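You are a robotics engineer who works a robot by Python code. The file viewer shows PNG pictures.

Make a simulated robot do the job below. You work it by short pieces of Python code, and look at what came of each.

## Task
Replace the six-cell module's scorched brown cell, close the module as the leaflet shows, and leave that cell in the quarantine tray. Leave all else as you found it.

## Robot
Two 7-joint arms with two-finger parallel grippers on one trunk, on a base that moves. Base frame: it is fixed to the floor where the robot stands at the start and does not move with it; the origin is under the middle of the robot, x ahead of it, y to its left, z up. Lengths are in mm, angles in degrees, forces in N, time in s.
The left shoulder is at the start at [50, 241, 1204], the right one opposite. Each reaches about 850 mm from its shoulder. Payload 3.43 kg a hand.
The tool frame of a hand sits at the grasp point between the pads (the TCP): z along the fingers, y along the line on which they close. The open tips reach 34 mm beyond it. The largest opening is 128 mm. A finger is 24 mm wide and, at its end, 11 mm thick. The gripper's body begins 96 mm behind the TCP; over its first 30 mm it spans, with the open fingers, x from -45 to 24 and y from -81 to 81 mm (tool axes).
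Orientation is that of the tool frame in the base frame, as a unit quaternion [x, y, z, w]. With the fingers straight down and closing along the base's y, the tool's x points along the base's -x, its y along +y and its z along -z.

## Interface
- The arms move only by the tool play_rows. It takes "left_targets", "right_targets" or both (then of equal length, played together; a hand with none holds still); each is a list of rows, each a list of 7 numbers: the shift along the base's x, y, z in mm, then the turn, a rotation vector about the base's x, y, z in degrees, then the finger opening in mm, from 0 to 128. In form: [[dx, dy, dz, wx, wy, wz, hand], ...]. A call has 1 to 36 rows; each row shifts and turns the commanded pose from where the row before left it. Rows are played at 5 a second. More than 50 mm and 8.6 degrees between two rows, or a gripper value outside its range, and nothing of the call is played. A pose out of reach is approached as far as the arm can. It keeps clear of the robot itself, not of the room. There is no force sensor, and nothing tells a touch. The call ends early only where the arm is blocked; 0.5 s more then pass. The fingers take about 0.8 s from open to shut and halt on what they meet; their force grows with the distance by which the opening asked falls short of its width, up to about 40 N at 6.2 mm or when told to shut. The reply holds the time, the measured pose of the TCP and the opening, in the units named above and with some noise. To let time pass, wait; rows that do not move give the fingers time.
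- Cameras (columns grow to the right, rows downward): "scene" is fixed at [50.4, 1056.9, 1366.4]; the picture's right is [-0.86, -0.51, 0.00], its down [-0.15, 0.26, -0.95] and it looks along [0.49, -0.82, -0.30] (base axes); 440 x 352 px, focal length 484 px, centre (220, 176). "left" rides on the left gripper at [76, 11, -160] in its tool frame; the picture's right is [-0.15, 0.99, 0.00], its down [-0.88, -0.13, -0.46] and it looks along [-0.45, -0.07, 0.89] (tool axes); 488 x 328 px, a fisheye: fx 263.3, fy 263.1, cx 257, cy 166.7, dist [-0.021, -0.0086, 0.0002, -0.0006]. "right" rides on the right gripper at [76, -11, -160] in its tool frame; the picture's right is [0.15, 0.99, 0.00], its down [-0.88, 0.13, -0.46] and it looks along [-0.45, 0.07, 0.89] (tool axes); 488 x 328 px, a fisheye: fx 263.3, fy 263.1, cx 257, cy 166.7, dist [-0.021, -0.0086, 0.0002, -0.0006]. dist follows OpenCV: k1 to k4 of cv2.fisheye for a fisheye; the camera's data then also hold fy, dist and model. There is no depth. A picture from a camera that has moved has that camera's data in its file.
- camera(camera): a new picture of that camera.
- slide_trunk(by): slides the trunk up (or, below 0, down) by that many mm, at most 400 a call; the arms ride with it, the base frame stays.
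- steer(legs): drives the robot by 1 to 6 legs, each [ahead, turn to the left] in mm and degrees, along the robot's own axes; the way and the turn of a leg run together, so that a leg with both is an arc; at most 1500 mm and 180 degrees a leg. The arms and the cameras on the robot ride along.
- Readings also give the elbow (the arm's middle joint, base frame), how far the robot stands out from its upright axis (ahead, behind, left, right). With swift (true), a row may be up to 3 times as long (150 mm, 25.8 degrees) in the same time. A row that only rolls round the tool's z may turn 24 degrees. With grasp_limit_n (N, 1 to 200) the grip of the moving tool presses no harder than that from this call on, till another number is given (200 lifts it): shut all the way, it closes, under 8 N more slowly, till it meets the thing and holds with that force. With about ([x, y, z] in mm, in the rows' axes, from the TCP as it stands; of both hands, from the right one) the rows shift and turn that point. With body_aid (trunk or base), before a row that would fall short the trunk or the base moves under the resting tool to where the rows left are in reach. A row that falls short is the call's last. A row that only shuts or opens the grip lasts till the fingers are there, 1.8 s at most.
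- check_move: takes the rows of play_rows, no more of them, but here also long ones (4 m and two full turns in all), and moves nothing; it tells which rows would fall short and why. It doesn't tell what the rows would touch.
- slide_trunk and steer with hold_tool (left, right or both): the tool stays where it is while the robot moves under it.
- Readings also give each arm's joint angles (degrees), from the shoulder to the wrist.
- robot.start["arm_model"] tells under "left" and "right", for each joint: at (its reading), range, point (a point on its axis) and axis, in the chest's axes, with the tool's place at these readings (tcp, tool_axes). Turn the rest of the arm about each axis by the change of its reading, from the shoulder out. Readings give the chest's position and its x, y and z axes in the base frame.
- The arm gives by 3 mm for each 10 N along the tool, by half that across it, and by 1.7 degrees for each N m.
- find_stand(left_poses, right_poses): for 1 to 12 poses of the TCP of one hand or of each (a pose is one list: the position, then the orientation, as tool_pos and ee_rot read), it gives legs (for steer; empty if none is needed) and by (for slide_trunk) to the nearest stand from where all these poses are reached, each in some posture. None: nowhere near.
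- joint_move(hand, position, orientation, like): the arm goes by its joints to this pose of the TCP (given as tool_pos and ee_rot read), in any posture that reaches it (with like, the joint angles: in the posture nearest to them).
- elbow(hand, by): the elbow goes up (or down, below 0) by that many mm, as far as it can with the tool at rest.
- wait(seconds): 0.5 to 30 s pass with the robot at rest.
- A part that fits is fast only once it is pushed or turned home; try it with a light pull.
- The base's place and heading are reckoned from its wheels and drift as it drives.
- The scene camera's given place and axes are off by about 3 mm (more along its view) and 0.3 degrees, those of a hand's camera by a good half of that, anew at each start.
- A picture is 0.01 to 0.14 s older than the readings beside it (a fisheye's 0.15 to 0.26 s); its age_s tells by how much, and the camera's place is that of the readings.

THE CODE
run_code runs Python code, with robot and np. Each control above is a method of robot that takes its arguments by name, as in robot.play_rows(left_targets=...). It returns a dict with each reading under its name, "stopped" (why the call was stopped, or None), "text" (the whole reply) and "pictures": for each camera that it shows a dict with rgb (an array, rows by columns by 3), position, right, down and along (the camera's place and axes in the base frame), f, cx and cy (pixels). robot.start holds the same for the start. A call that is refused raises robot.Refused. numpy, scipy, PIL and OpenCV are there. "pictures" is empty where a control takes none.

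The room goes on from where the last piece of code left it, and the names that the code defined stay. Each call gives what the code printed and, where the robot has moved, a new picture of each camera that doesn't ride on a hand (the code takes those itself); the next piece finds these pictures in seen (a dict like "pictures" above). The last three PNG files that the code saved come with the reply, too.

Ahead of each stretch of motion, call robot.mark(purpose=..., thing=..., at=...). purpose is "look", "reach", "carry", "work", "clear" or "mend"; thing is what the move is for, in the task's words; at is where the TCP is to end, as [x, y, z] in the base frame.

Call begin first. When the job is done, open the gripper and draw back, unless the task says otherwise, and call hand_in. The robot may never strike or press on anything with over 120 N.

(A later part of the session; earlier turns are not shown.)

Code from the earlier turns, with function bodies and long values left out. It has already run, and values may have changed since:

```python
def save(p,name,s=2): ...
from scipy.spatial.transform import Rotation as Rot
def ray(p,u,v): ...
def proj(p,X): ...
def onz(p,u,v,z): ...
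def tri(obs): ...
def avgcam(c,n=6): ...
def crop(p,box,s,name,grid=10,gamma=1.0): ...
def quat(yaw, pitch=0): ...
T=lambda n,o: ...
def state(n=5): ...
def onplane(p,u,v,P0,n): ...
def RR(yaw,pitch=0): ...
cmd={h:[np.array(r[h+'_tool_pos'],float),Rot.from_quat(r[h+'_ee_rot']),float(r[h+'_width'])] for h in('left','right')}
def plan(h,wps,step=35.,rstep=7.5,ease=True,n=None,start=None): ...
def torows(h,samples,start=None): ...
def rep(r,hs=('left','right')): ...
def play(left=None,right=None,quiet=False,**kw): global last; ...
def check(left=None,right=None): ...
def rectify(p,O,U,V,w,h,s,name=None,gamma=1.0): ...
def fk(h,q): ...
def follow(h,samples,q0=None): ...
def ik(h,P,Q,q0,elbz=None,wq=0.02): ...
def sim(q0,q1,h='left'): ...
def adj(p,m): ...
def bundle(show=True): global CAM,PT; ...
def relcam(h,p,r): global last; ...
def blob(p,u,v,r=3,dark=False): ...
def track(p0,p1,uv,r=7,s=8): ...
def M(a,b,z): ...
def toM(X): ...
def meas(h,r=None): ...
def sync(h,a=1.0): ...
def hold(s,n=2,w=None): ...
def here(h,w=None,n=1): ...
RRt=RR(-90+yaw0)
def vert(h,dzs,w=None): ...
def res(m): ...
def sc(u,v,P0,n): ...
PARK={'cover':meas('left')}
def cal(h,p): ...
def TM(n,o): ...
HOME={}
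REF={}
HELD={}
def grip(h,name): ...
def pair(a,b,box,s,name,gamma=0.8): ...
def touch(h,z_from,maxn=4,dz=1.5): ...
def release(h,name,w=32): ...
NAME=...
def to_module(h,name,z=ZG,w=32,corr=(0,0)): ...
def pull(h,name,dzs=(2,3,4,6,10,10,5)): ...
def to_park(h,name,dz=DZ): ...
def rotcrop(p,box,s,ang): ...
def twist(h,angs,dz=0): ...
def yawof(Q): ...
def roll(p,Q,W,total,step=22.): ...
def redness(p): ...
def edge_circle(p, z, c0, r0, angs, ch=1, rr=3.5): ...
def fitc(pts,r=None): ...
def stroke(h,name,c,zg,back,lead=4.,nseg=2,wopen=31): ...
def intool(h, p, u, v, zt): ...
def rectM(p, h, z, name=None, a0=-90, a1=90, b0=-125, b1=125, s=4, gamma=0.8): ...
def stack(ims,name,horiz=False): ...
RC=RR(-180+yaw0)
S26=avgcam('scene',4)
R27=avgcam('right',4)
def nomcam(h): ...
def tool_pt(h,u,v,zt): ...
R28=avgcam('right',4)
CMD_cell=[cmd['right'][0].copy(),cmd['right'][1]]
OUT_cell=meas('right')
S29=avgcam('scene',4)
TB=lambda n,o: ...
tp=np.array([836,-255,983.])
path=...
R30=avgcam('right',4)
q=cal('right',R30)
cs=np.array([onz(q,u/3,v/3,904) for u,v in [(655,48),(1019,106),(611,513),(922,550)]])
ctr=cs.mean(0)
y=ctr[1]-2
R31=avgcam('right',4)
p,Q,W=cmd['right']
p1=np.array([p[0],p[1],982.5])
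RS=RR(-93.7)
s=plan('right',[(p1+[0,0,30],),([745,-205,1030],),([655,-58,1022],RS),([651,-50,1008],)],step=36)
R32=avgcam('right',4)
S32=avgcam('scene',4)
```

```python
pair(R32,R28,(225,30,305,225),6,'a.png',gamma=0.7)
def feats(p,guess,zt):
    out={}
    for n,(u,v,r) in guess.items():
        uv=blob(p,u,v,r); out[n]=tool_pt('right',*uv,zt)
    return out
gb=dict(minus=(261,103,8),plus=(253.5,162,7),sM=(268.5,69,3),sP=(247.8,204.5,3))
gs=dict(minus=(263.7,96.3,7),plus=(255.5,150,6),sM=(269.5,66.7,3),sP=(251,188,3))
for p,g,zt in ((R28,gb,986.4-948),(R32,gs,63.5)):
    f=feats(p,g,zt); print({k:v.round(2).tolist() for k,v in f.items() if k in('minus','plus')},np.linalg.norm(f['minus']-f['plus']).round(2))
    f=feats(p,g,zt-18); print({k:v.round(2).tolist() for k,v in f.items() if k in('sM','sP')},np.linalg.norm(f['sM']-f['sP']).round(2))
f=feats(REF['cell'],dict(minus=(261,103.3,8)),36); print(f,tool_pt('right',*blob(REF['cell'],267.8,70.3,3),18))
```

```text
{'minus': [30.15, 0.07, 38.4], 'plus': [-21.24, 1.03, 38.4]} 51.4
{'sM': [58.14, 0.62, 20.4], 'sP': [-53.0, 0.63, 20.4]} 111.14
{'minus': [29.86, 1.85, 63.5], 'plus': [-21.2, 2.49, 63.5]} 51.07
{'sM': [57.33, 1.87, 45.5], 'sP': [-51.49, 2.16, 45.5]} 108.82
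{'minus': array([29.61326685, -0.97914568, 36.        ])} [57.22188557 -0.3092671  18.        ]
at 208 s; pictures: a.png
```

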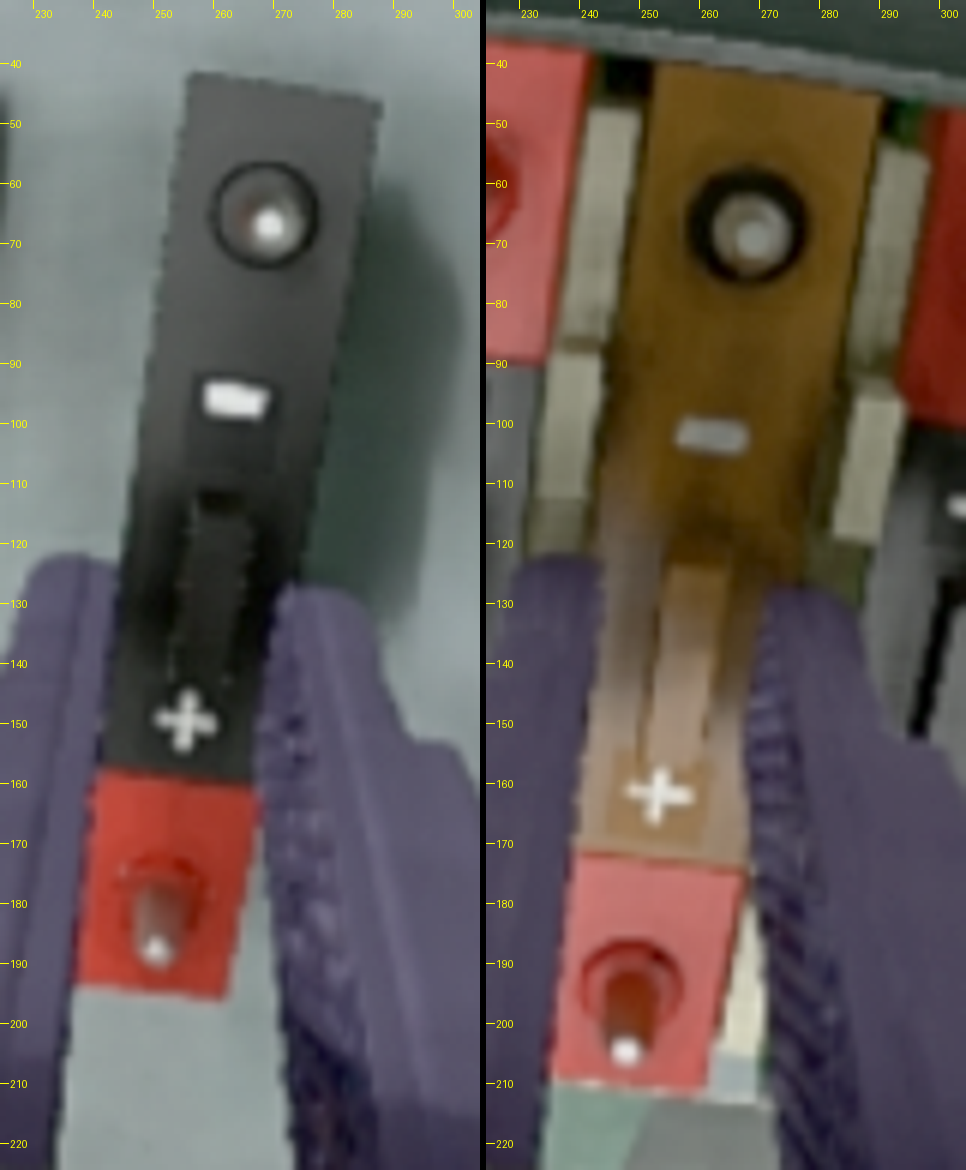

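```python
tg=np.array([653.3,-50.1,978.8])
s=plan('right',[(tg+[0,0,9],RS,19)],step=14)+[(tg+[0,0,z],RS,19) for z in (3,0,0,0)]
r=play(right=s); print(meas('right')[0])
R33=avgcam('right',4)
g=dict(minus=(261,103,8),plus=(253.5,163,7),sM=(268,70,3),sP=(247.8,206.5,4))
f=feats(R33,g,36); print({k:v.round(2).tolist() for k,v in f.items() if k in('minus','plus')},np.linalg.norm(f['minus']-f['plus']).round(2))
f=feats(R33,g,18); print({k:v.round(2).tolist() for k,v in f.items() if k in('sM','sP')},np.linalg.norm(f['sM']-f['sP']).round(2))
pair(R33,REF['cell'],(225,30,305,225),6,'a.png',gamma=0.7)
```

```text
right pos [652.0, -51.0, 977.6] err [-1.3 -0.9 -1.2] rot err [0.  0.  0.1] w 19.4 j [104, 42, -106, 104, -82, 81, -12]
t 209.0 stopped None chest z 1205.8
[651.83254597 -51.46908377 977.91360495]
{'minus': [30.31, -0.5, 36.0], 'plus': [-21.58, 0.25, 36.0]} 51.89
{'sM': [58.28, -0.65, 18.0], 'sP': [-52.14, -0.1, 18.0]} 110.43
at 209 s; pictures: scene, a.png
```

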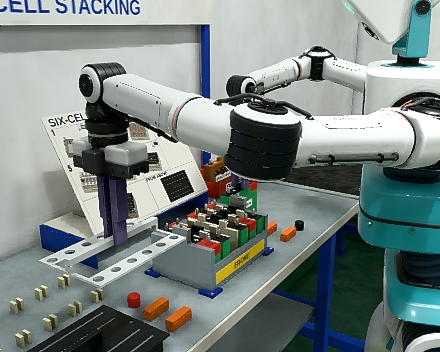

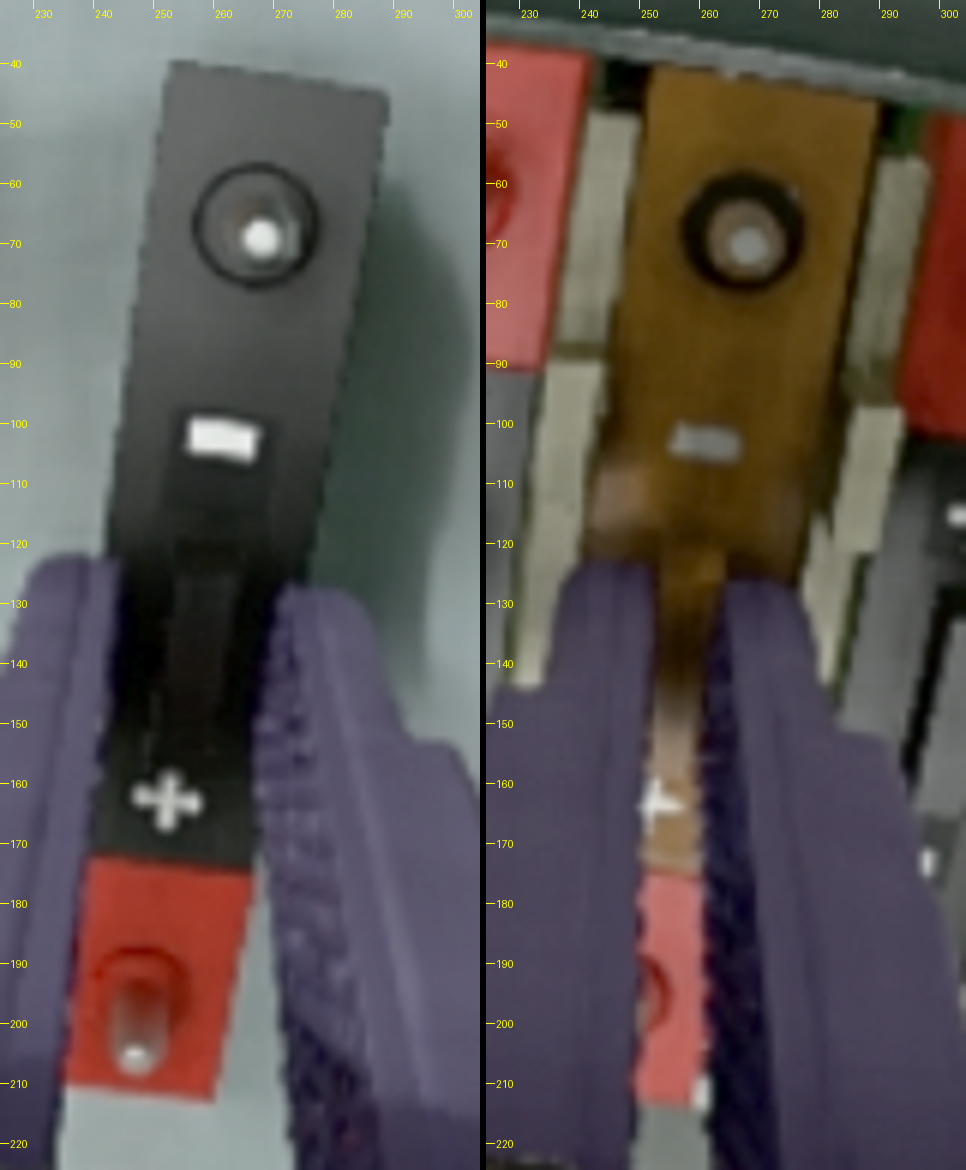

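```python
play(right=[(cmd['right'][0]+[0.2,0.6,0],RS,19)],quiet=True)
grip('right','spare')
robot.mark(purpose='carry',thing=NAME['spare'],at=HOME['cell'][0].round().tolist())
s=vert('right',[3,6,12]); st=s[-1]; Qc=CMD_cell[1]
s+=plan('right',[(M(82,-250,1045),RR(-100)),(M(55,-185,1128),RR(-140)),(M(8,-10,1128),Qc),(M(0.8,18.3,1108),Qc)],step=32,rstep=6,start=st)
check(right=s)
r=play(right=hold(s,3)); print(toM(meas('right')[0]),toM(OUT_cell[0]),(meas('right')[1]*OUT_cell[1].inv()).as_rotvec(degrees=True))
R34=avgcam('right',4); pair(R34,HELD['cell'],(195,20,315,225),6,'a.png',gamma=0.7)
S34=avgcam('scene',4); pair(S34,S29,(170,150,260,260),8,'b.png')
```

```text
spare gripped 7.8 at [  86.5 -255.2  979.4] cmd [  87.6 -254.5  978.8] rot [-0.06  0.02  0.42]
every row is in reach
right pos [581.7, 227.0, 1106.3] err [-0.2 -0.7 -1.7] rot err [0.  0.  0.4] w 7.8 j [119, -10, -105, 62, -56, 88, 83]
t 215.6 stopped None chest z 1203.2
[   0.3   17.8 1106.1] [  -1.1   17.7 1109.4] [-0.16415923  0.0054933   0.4094047 ]
at 216 s; pictures: scene, a.png, b.png
```

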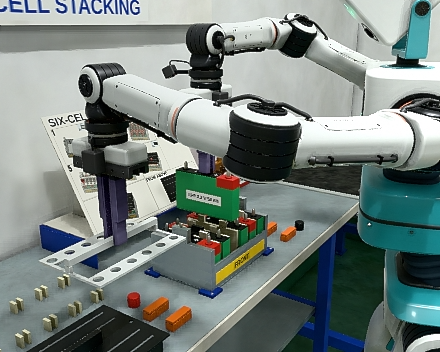

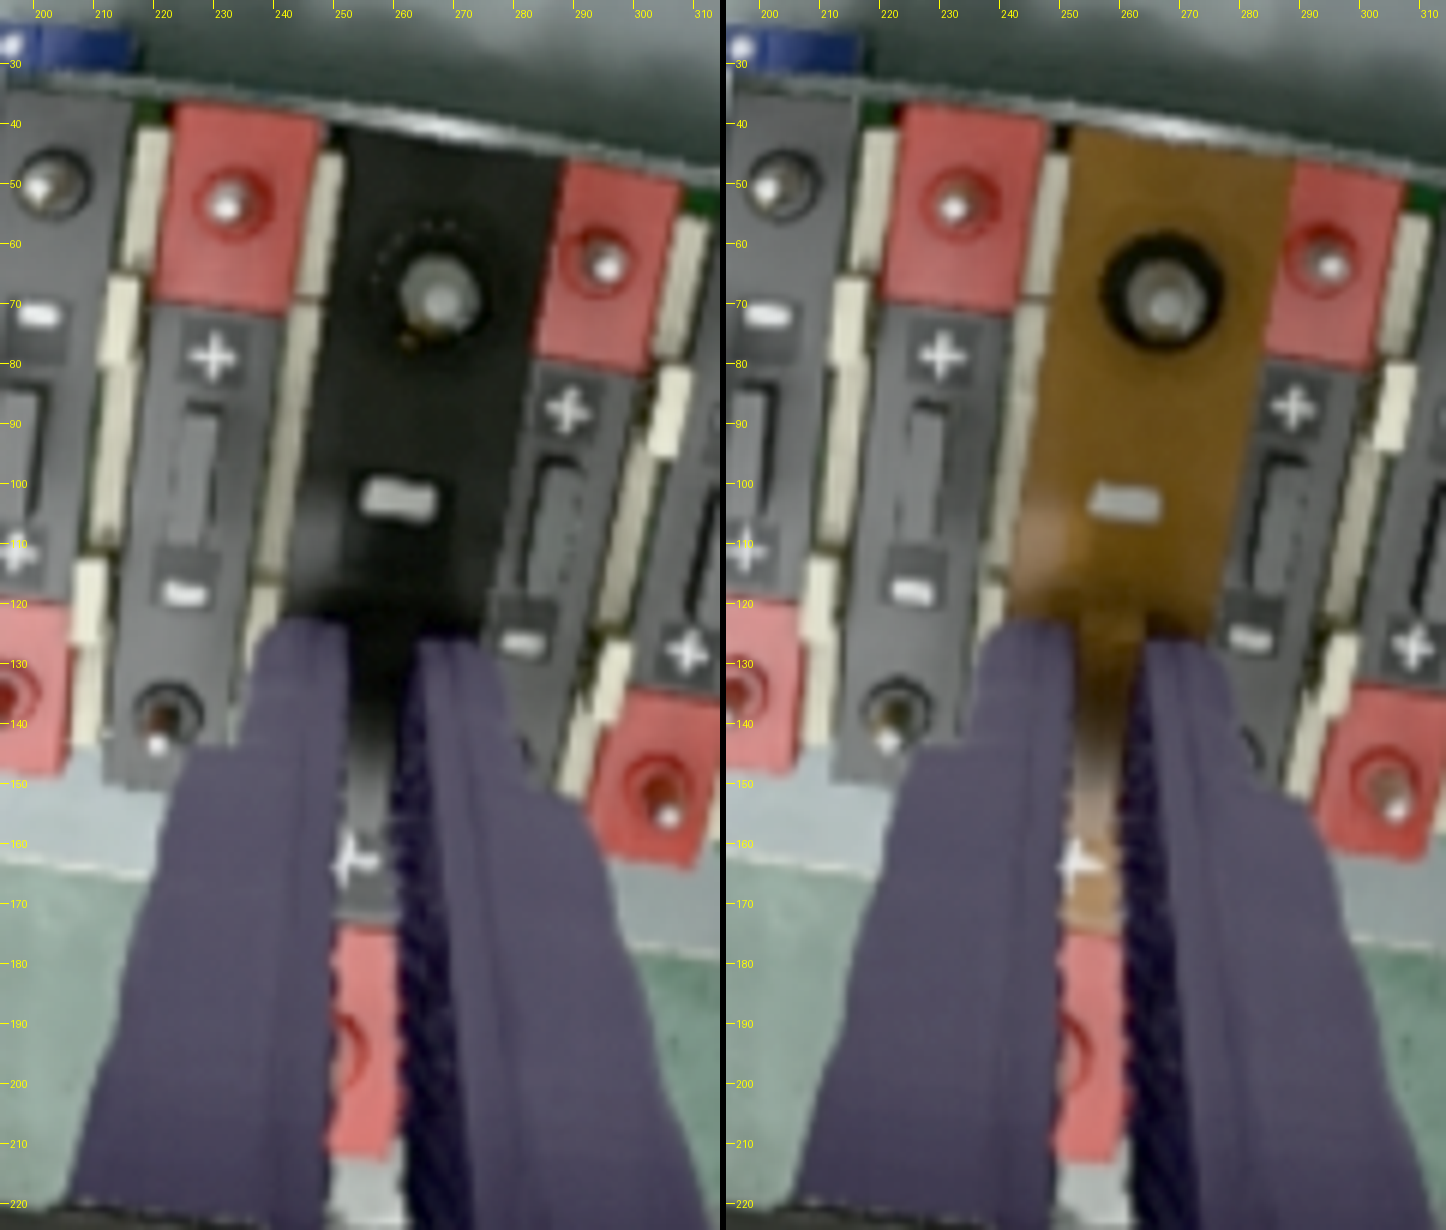

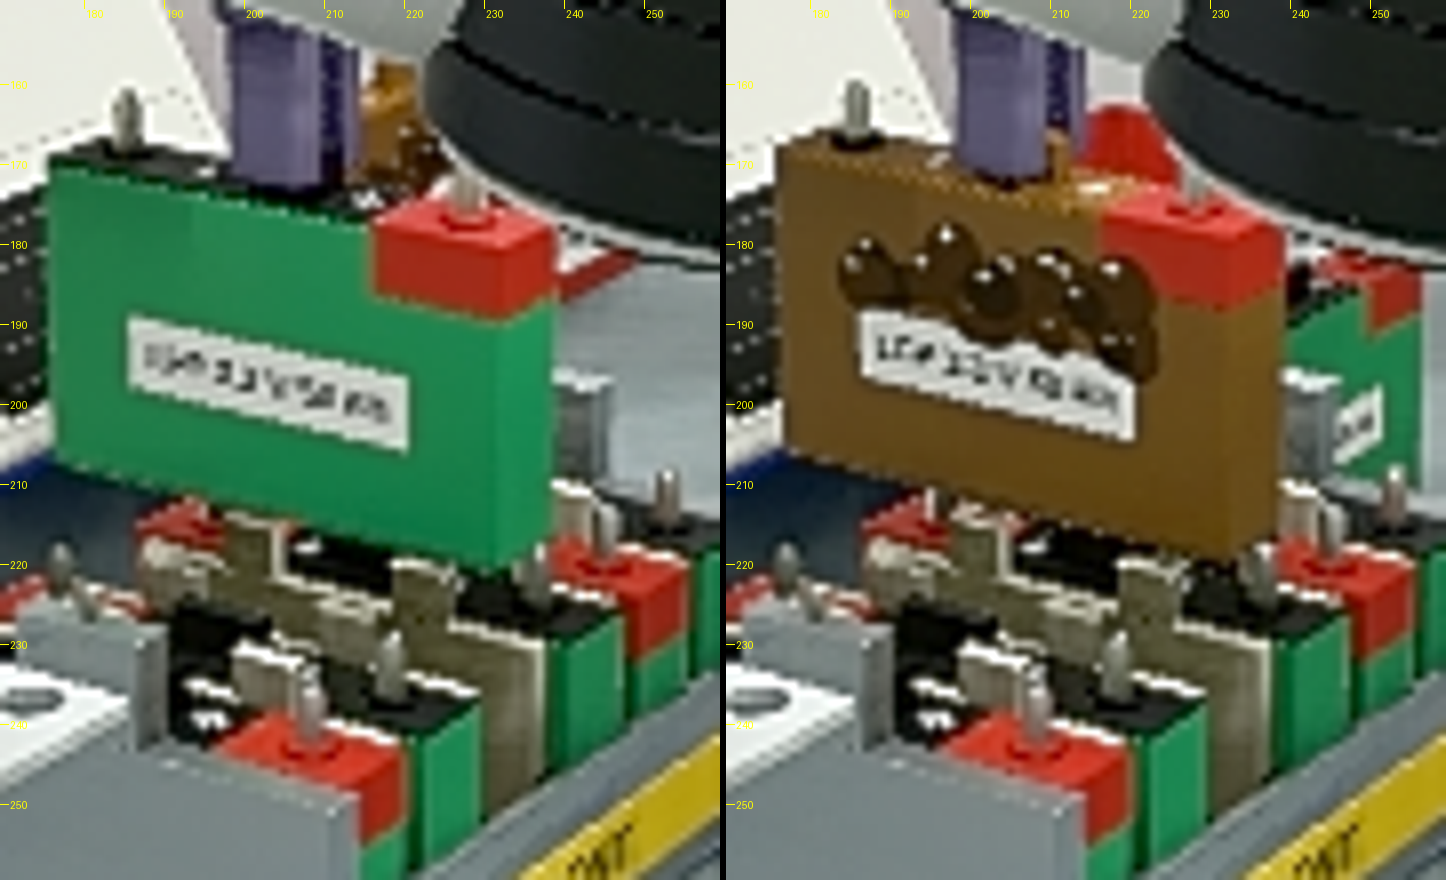

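```python
Qi=Rot.from_euler('z',-0.35,degrees=True)*Qc
pi=lambda z: M(0.2,18.7,z)
r=play(right=[(pi(z),Qi,0) for z in (1100,1092,1087,1083,1080,1080)]); print(toM(meas('right')[0]))
e=meas('right')[0][2]-cmd['right'][0][2]
if e<1.0:
    r=play(right=[(pi(z),Qi,0) for z in (1076,1072,1068,1064,1064)]); print(toM(meas('right')[0]))
R35=avgcam('right',4); crop(R35,(195,20,315,225),5,'a.png',gamma=0.7)
S35=avgcam('scene',4); crop(S35,(150,160,280,280),8,'b.png')
```

```text
right pos [580.8, 228.9, 1077.9] err [-0.5  0.7 -2.1] rot err [0.  0.1 0.3] w 7.8 j [116, -9, -107, 64, -57, 84, 85]
t 217.0 stopped None chest z 1203.2
[  -0.6   19.2 1077.9]
right pos [581.0, 228.1, 1062.3] err [-0.3 -0.1 -1.7] rot err [0.  0.1 0.3] w 7.8 j [115, -9, -108, 65, -58, 83, 85]
t 218.3 stopped None chest z 1203.3
[  -0.2   18.7 1062.3]
at 218 s; pictures: scene, a.png, b.png
```

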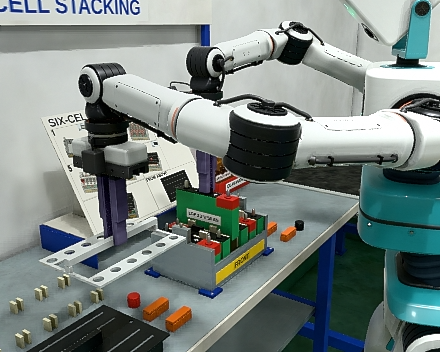

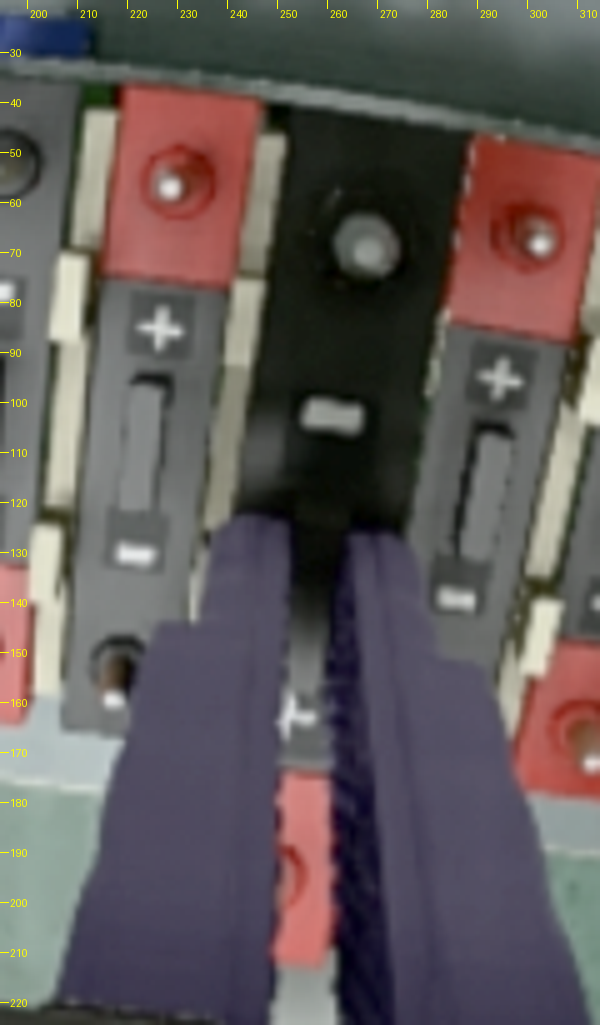

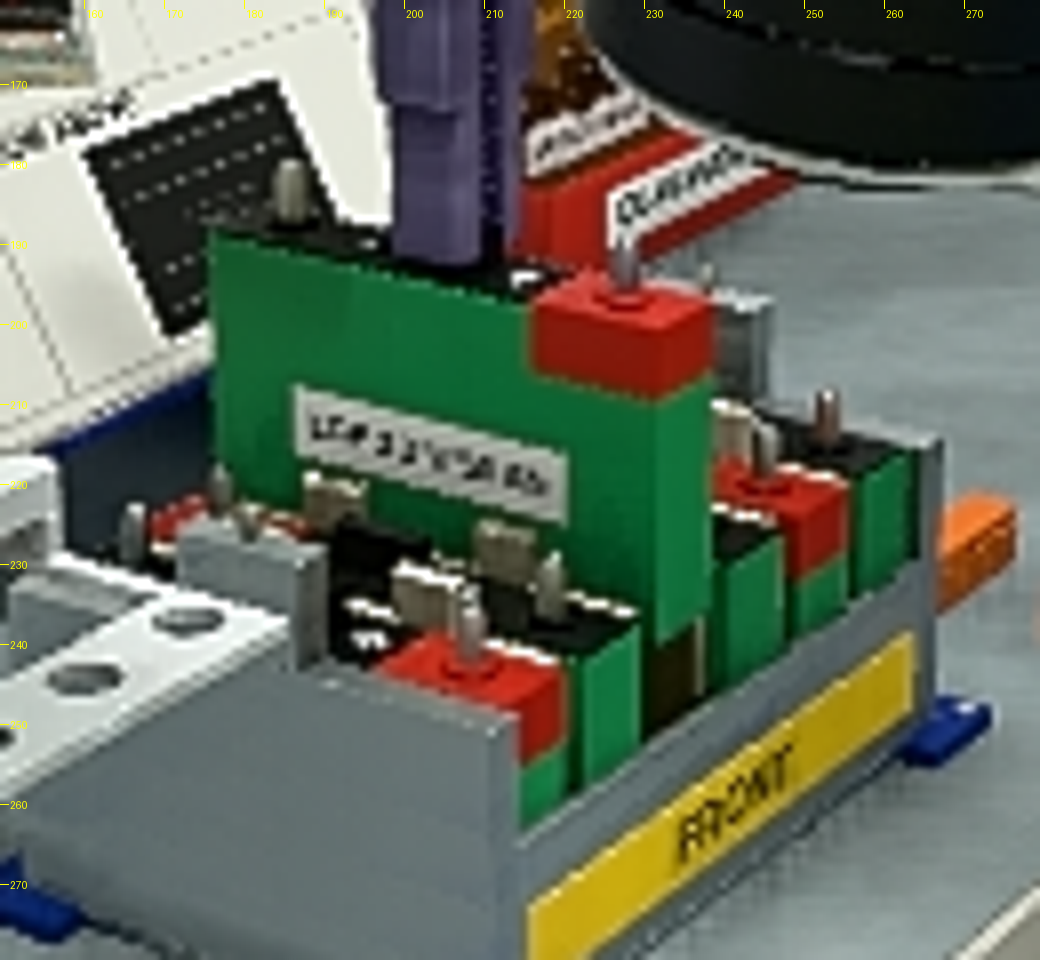

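```python
robot.mark(purpose='work',thing=NAME['spare'],at=HOME['cell'][0].round().tolist())
pi=lambda z: M(0.2,18.4,z)
ok=True
for zs in ((1057,1050,1044,1038,1032),(1022,1010,1000,993,989)):
    r=play(right=[(pi(z),Qi,0) for z in zs]); e=meas('right')[0][2]-cmd['right'][0][2]; print(toM(meas('right')[0]),e)
    if e>1.2: ok=False; break
if ok:
    r=play(right=[(pi(z),Qi,0) for z in (986,983,981,981,981)]); print(toM(meas('right')[0]))
R36=avgcam('right',4); pair(R36,REF['cell'],(205,25,315,225),6,'a.png',gamma=0.7)
S36=avgcam('scene',4); crop(S36,(150,180,280,280),9,'b.png')
```

```text
right pos [581.0, 228.8, 1030.0] err [-0.3  0.9 -2. ] rot err [0.  0.1 0.2] w 7.8 j [113, -9, -109, 67, -60, 79, 86]
t 219.8 stopped None chest z 1203.2
[  -0.1   18.8 1030.5] -1.5152592315737365
right pos [581.1, 228.1, 987.6] err [-0.2  0.2 -1.4] rot err [0.  0.1 0.3] w 7.8 j [109, -10, -112, 68, -62, 75, 88]
t 221.1 stopped None chest z 1203.3
[  0.2  18.5 988.1] -0.9455621620768397
right pos [580.6, 227.0, 983.9] err [-0.7 -0.9  2.9] rot err [0.  0.1 0.3] w 7.8 j [108, -10, -112, 68, -63, 75, 88]
t 222.2 stopped None chest z 1202.3
[ -0.5  17.2 983.4]
at 222 s; pictures: scene, a.png, b.png
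```

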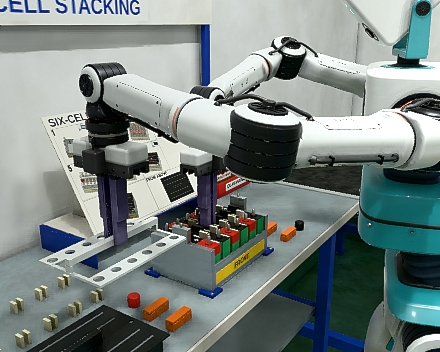

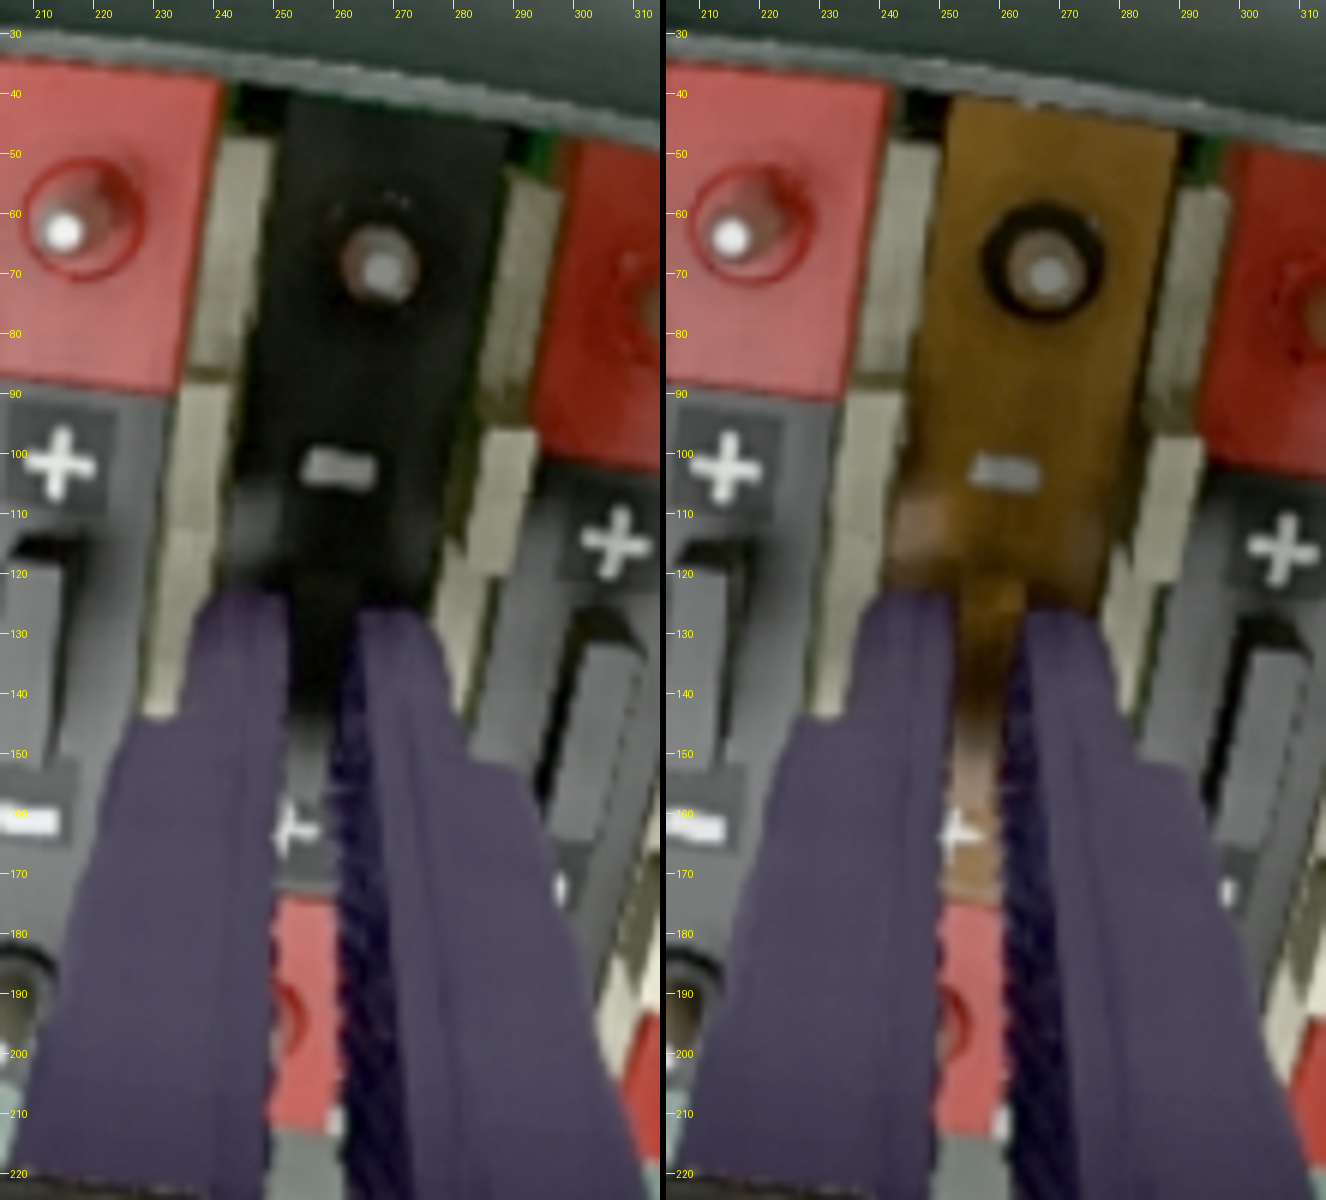

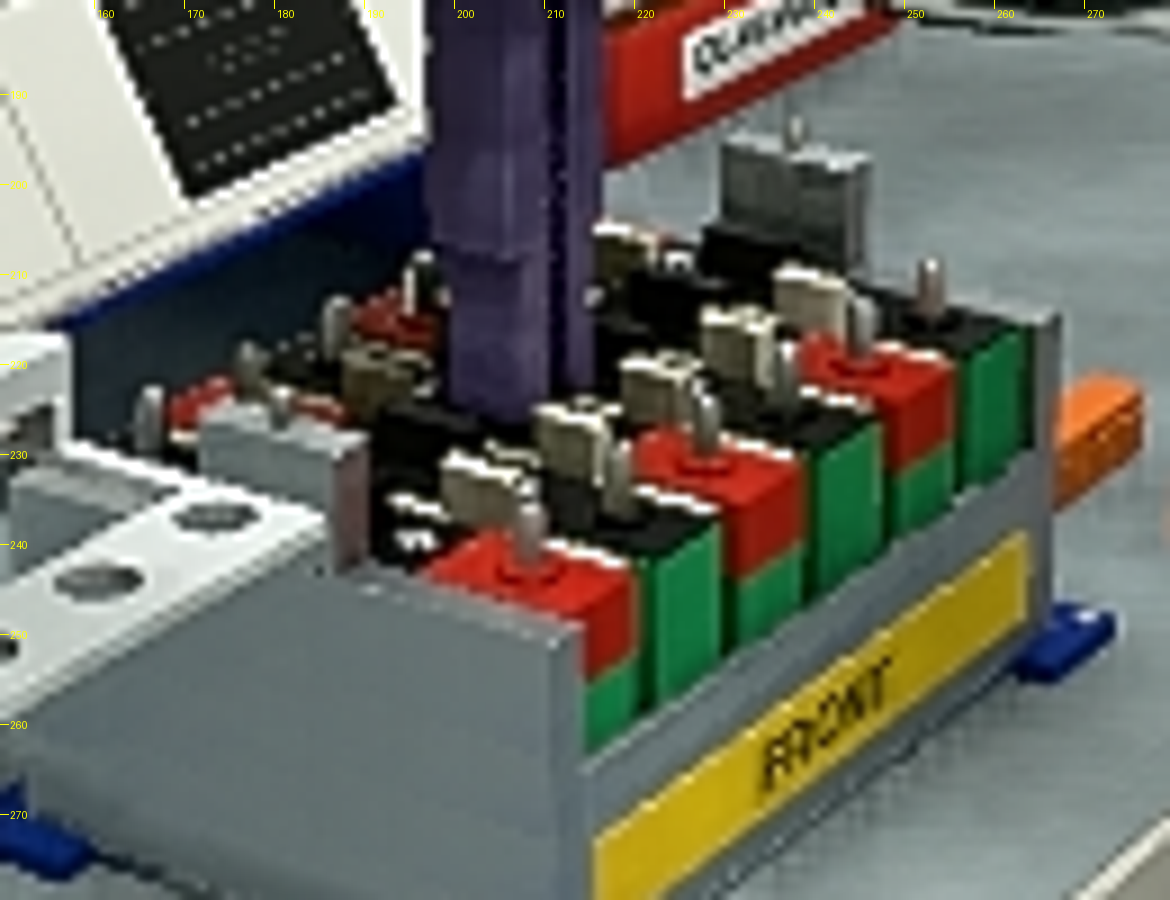

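```python
pi=lambda z: M(0.0,18.0,z)
r=play(right=[(pi(z),Qi,0) for z in (978,975,975)]); print(toM(meas('right')[0]))
Rp=avgcam('right',3)
r=play(right=[(pi(z),Qi,0) for z in (980,985,987.5,987.5,987.5)]); print(toM(meas('right')[0]))
R37=avgcam('right',4); pair(Rp,R37,(205,25,315,225),6,'a.png',gamma=0.7)
print([np.round(np.subtract(track(Rp,R37,uv),uv),2).tolist() for uv in [(215,102),(307,115),(215,63),(261,103)]])
```

```text
right pos [580.7, 227.1, 983.9] err [-0.4 -0.4  8.9] rot err [0.  0.1 0.3] w 7.8 j [108, -10, -112, 68, -63, 75, 88]
t 222.9 stopped None chest z 1202.9
[  0.3  18.  983.5]
right pos [581.5, 227.9, 987.3] err [ 0.4  0.4 -0.2] rot err [-0.1  0.1  0.2] w 7.8 j [109, -10, -112, 68, -63, 75, 88]
t 224.0 stopped None chest z 1203.9
[ -0.3  18.4 987.4]
[[1.17, -1.3], [0.09, -1.38], [1.27, -0.76], [0.11, -0.03]]
at 224 s; pictures: scene, a.png
```

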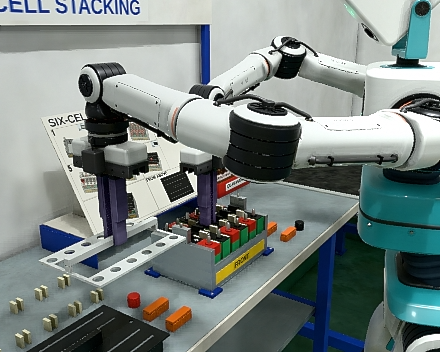

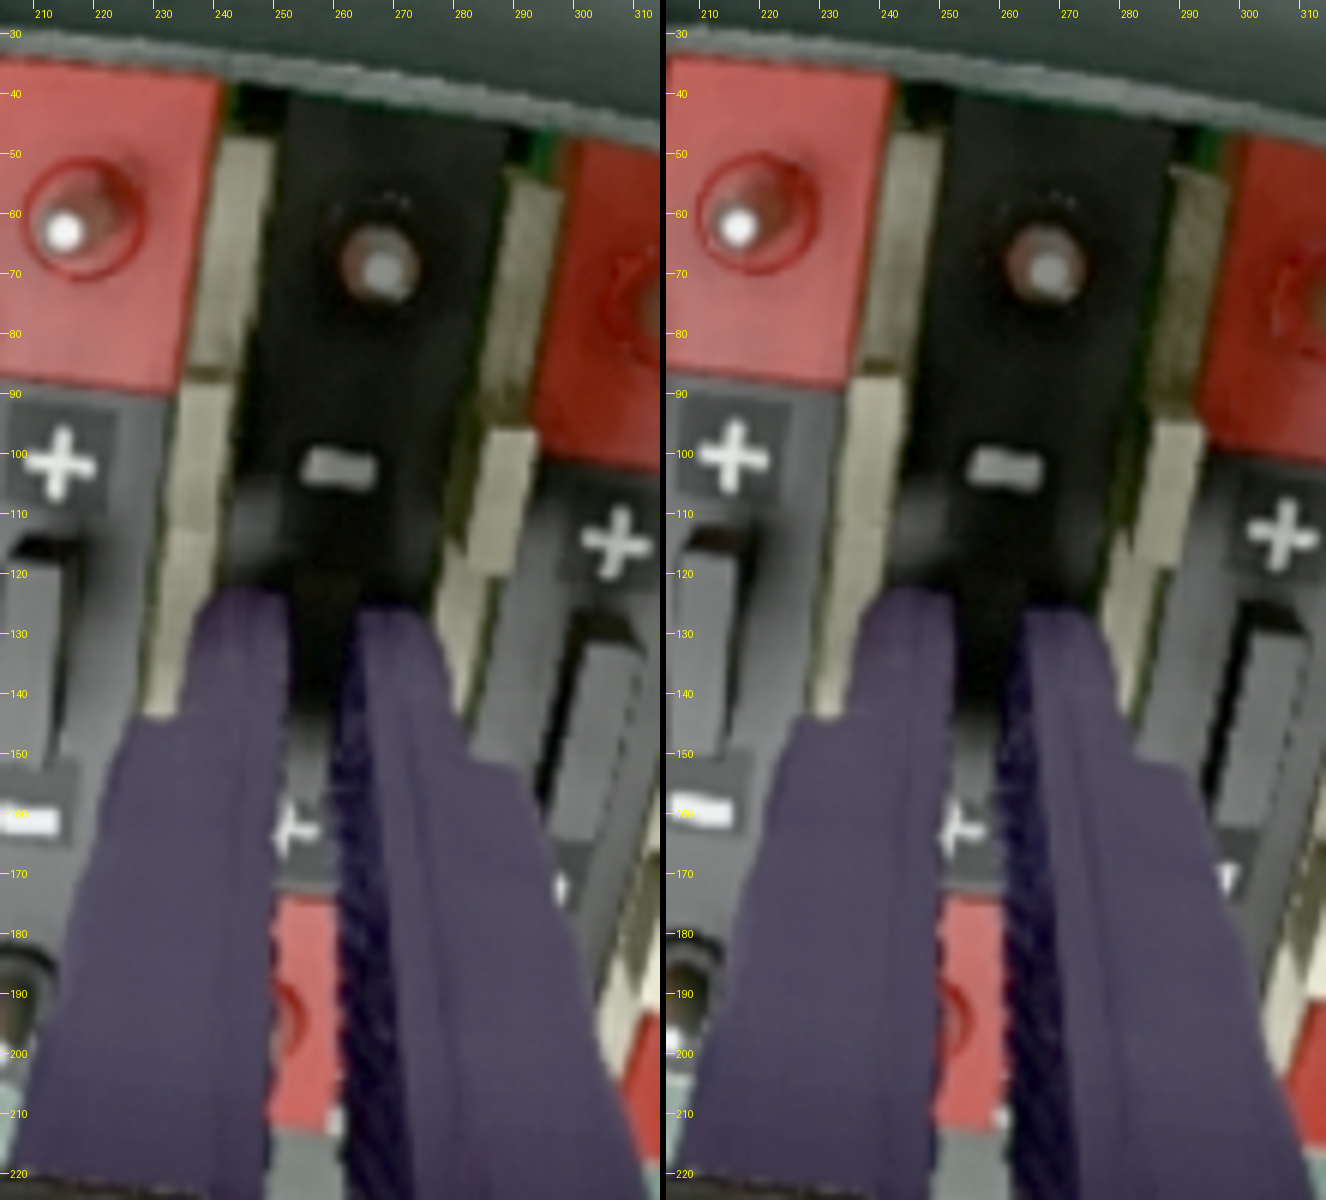

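```python
r=play(right=[(pi(z),Qi,0) for z in (995,1002,995,987,981,975,970.5,970.5)]); print(toM(meas('right')[0]))
Rp=avgcam('right',3)
r=play(right=[(pi(z),Qi,0) for z in (977,983,985.6,985.6,985.6)]); print(toM(meas('right')[0]))
R38=avgcam('right',4); pair(Rp,R38,(205,25,315,225),6,'a.png',gamma=0.7)
print([np.round(np.subtract(track(Rp,R38,uv),uv),2).tolist() for uv in [(215,102),(307,115),(215,63),(261,103)]])
print([np.round(np.subtract(track(REF['cell'],Rp,uv),uv),2).tolist() for uv in [(215,102),(307,115),(215,63),(207,162)]])
```

```text
right pos [581.7, 227.8, 984.4] err [ 0.6  0.3 13.9] rot err [ 0.2 -0.1  0.1] w 7.8 j [108, -10, -112, 68, -63, 75, 88]
t 225.7 stopped None chest z 1203.2
[ -0.1  18.4 984. ]
right pos [582.1, 227.9, 984.7] err [ 1.   0.4 -0.9] rot err [0.1 0.1 0.3] w 7.8 j [108, -10, -112, 68, -63, 75, 88]
t 226.8 stopped None chest z 1203.9
[  0.9  18.3 985. ]
[[0.11, 0.43], [-0.02, 0.27], [0.24, 0.6], [-0.03, 0.0]]
[[0.42, -1.51], [0.41, -1.49], [0.38, -1.59], [0.51, -1.41]]
at 227 s; pictures: scene, a.png
```

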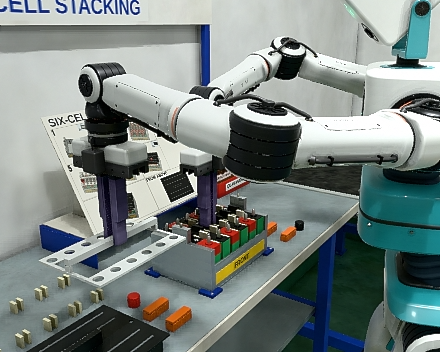

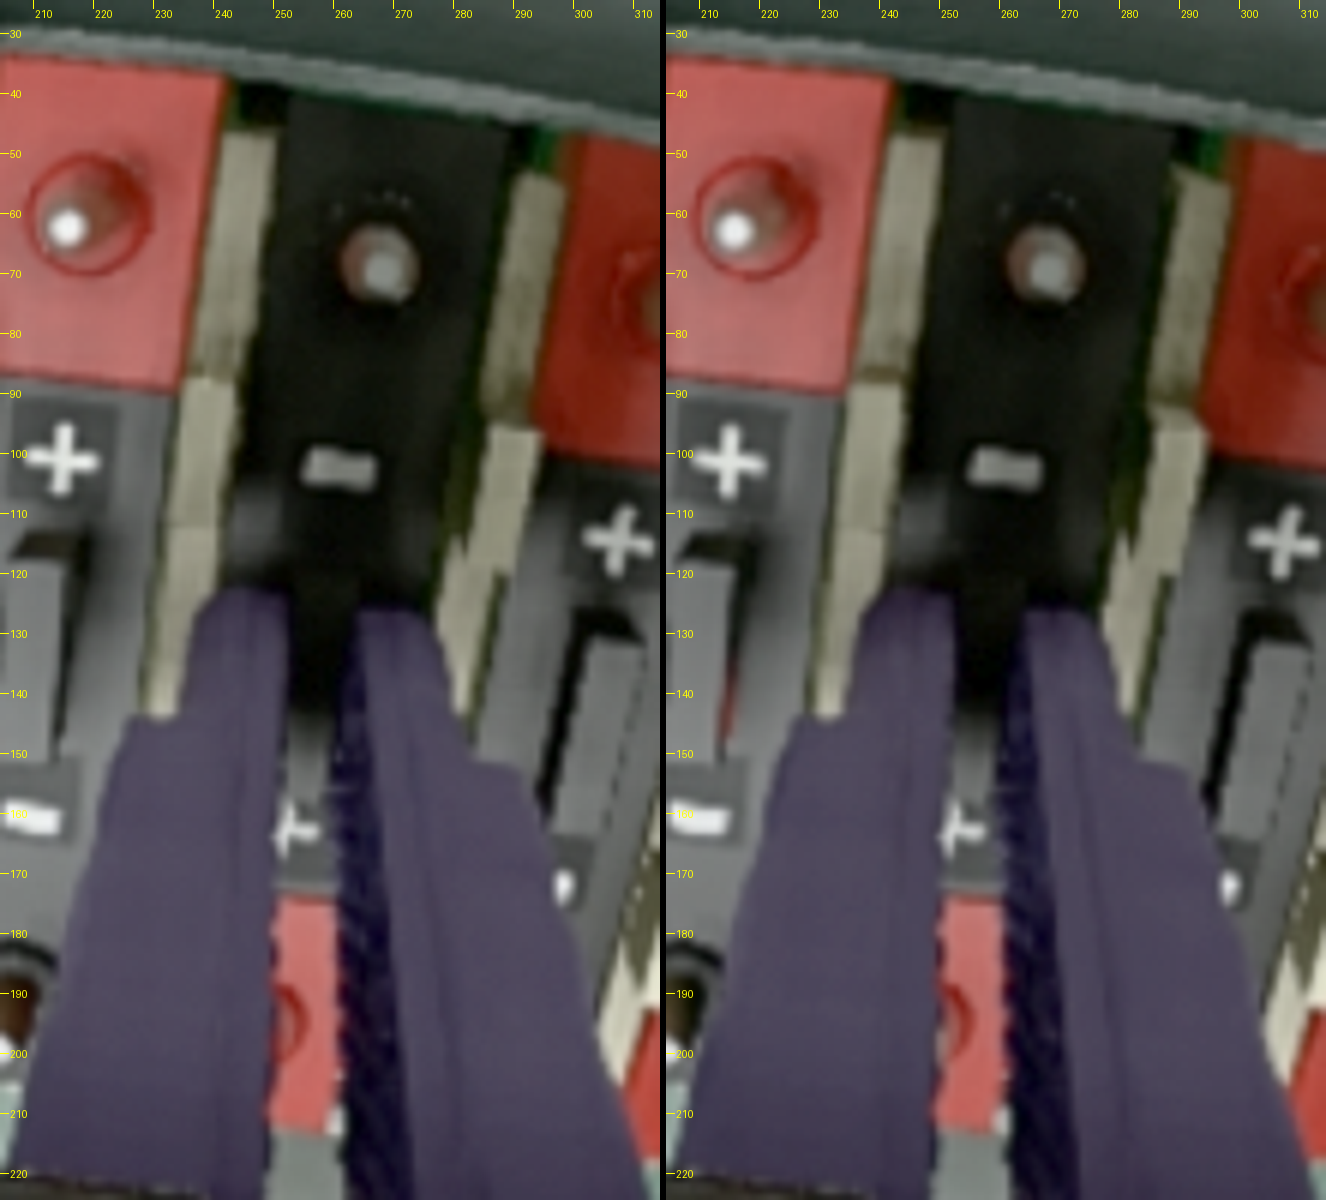

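```python
pj=lambda z: M(0.3,18.0,z)
r=play(right=[(pj(z),Qi,0) for z in (983,981,981)]); 
Rq=avgcam('right',3); print([np.round(np.subtract(track(REF['cell'],Rq,uv),uv),2).tolist() for uv in [(215,102),(307,115),(215,63),(207,162)]])
robot.mark(purpose='clear',thing=NAME['spare'],at=M(-50,-250,1030).round().tolist())
play(right=[(pj(984),Qi,0),(pj(984.5),Qi,18),(pj(984.5),Qi,18)],quiet=True)
r=play(right=hold(plan('right',[(pj(1030),Qi,20)],step=18),2))
R39=avgcam('right',4)
stack([rectM(R39,'right',948,b0=-50,b1=85,s=5),rectM(R27,'right',948,b0=-50,b1=85,s=5)],'a.png',True)
S39=avgcam('scene',4); pair(S39,S26,(190,200,275,270),8,'b.png')
```

```text
right pos [581.9, 227.8, 984.4] err [0.5 0.3 3.4] rot err [ 0.1 -0.1  0.2] w 7.8 j [108, -10, -112, 68, -63, 75, 88]
t 227.5 stopped None chest z 1204.2
[[0.46, -1.28], [0.44, -1.31], [0.5, -1.29], [0.5, -1.19]]
right pos [580.9, 227.8, 1029.2] err [-0.5  0.3 -0.8] rot err [ 0.1 -0.1  0.2] w 19.7 j [112, -9, -109, 67, -61, 79, 87]
t 230.8 stopped None chest z 1204.0
at 231 s; pictures: scene, a.png, b.png
```

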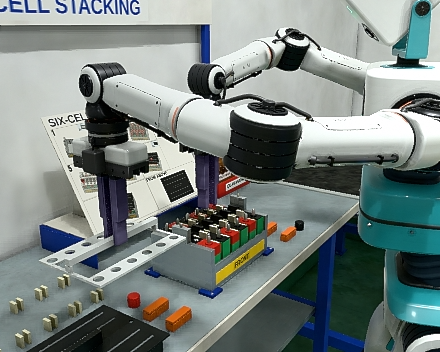

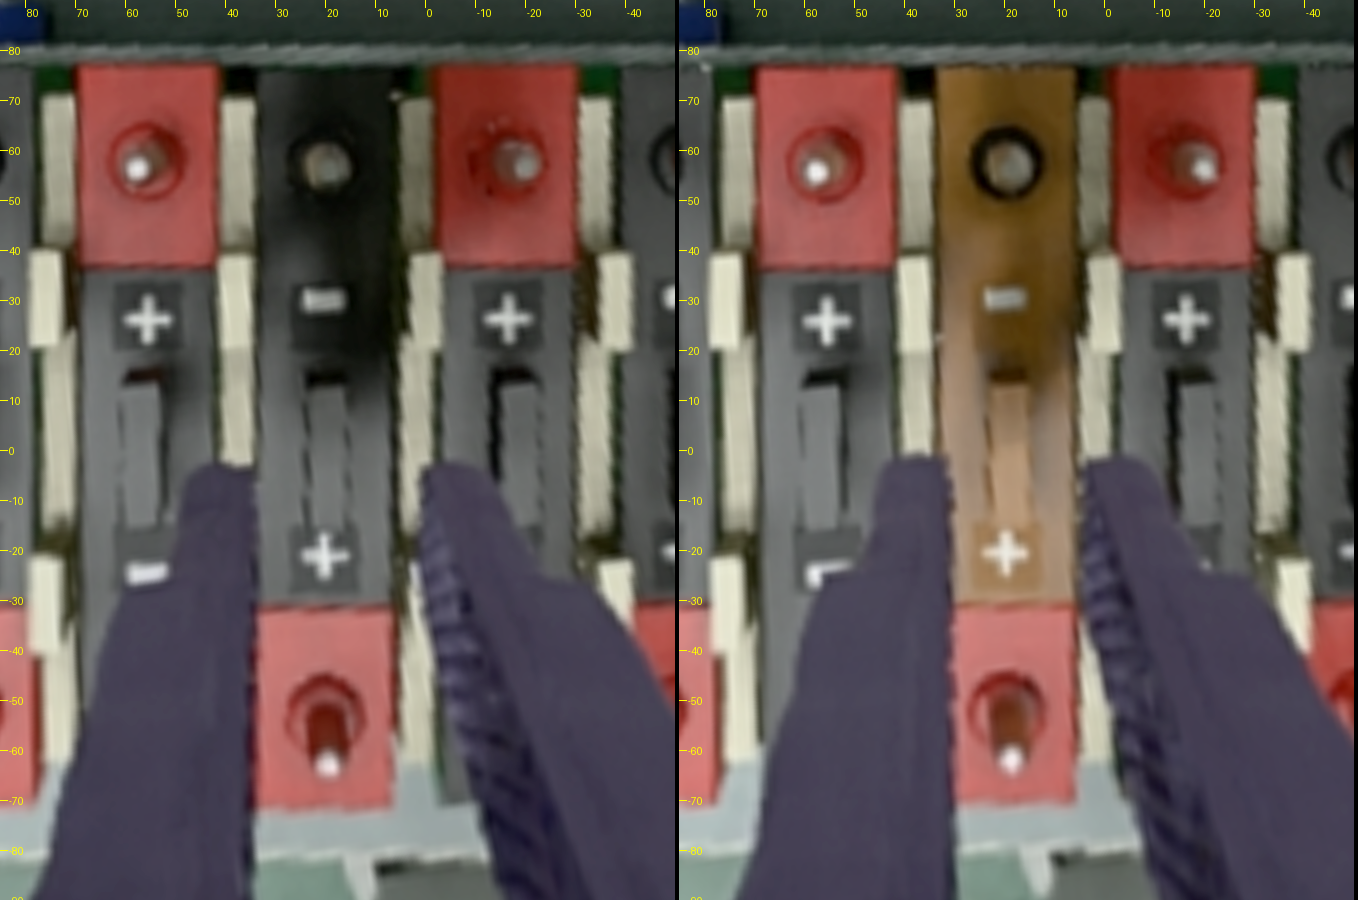

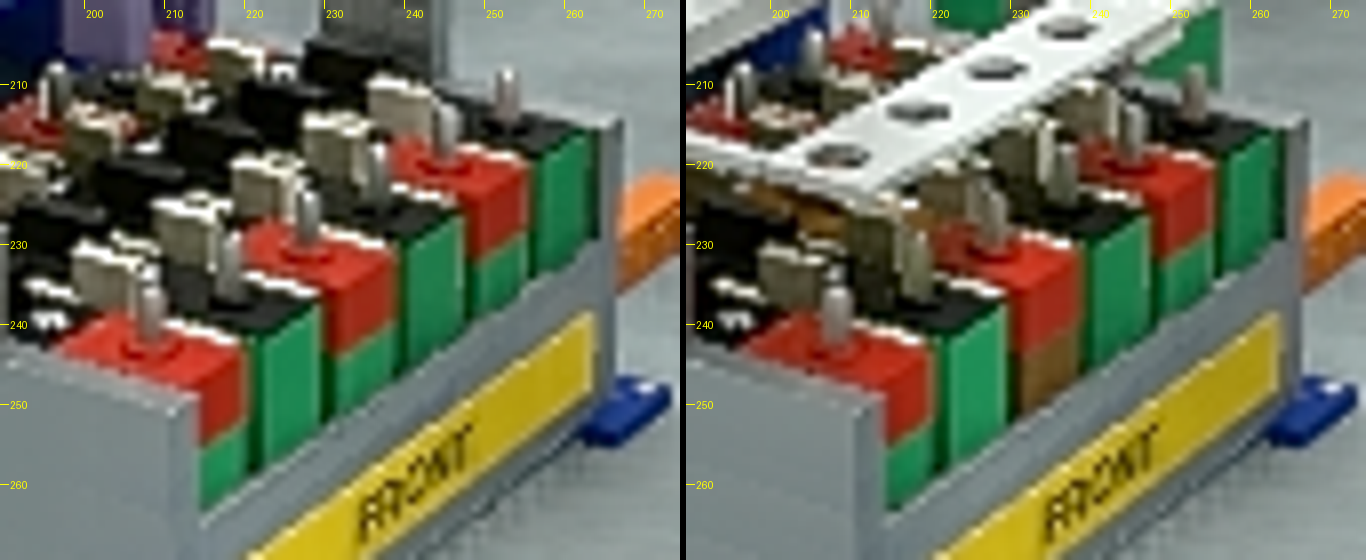

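```python
pk=PARK['capK'][0]
robot.mark(purpose='reach',thing=NAME['capK'],at=pk.round().tolist())
a,b,z=toM(pk)
sr=plan('right',[(M(-25,-110,1040),RR(-155),28),(M(a,b+12,985),RR(-105),34),(M(a,b,930),RRt,34)],step=36,rstep=8)
r=play(right=sr)
robot.mark(purpose='carry',thing='carrier',at=HOME['carrier'][0].round().tolist())
sl=plan('left',[(M(0.3,10,1047),),(M(0.3,-1,1036),)],step=36)
r=play(left=hold(sl,3)); print(toM(meas('left')[0]),toM(HOME['carrier'][0]),(meas('left')[1]*HOME['carrier'][1].inv()).as_rotvec(degrees=True))
L40=avgcam('left',4); pair(L40,HELD['carrier'],(130,0,360,230),3,'a.png')
print('in hand',[np.round(np.subtract(track(REF['carrier'],L40,uv,r=5),uv),2).tolist() for uv in [(147,35),(229,12),(246,9)]])
```

```text
right pos [477.2, -65.7, 929.1] err [-2.5  0.1 -0.9] rot err [-0.1  0.2  0.3] w 39.6 j [108, 44, -118, 140, -93, 70, 20]
t 234.3 stopped None chest z 1204.2
left pos [581.4, 206.5, 1036.2] err [ 1.1 -2.   0.2] rot err [-0.4  0.3  0.1] w 10.9 j [98, 25, -88, 96, -82, 95, -36]
t 237.0 stopped None chest z 1202.2
[   1.8   -3.1 1036.2] [  1.1  -2.4 996.9] [-0.38096536  0.20675279  0.1510477 ]
in hand [[0.43, -2.11], [1.03, 5.8], [2.86, 13.73]]
at 237 s; pictures: scene, a.png
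```

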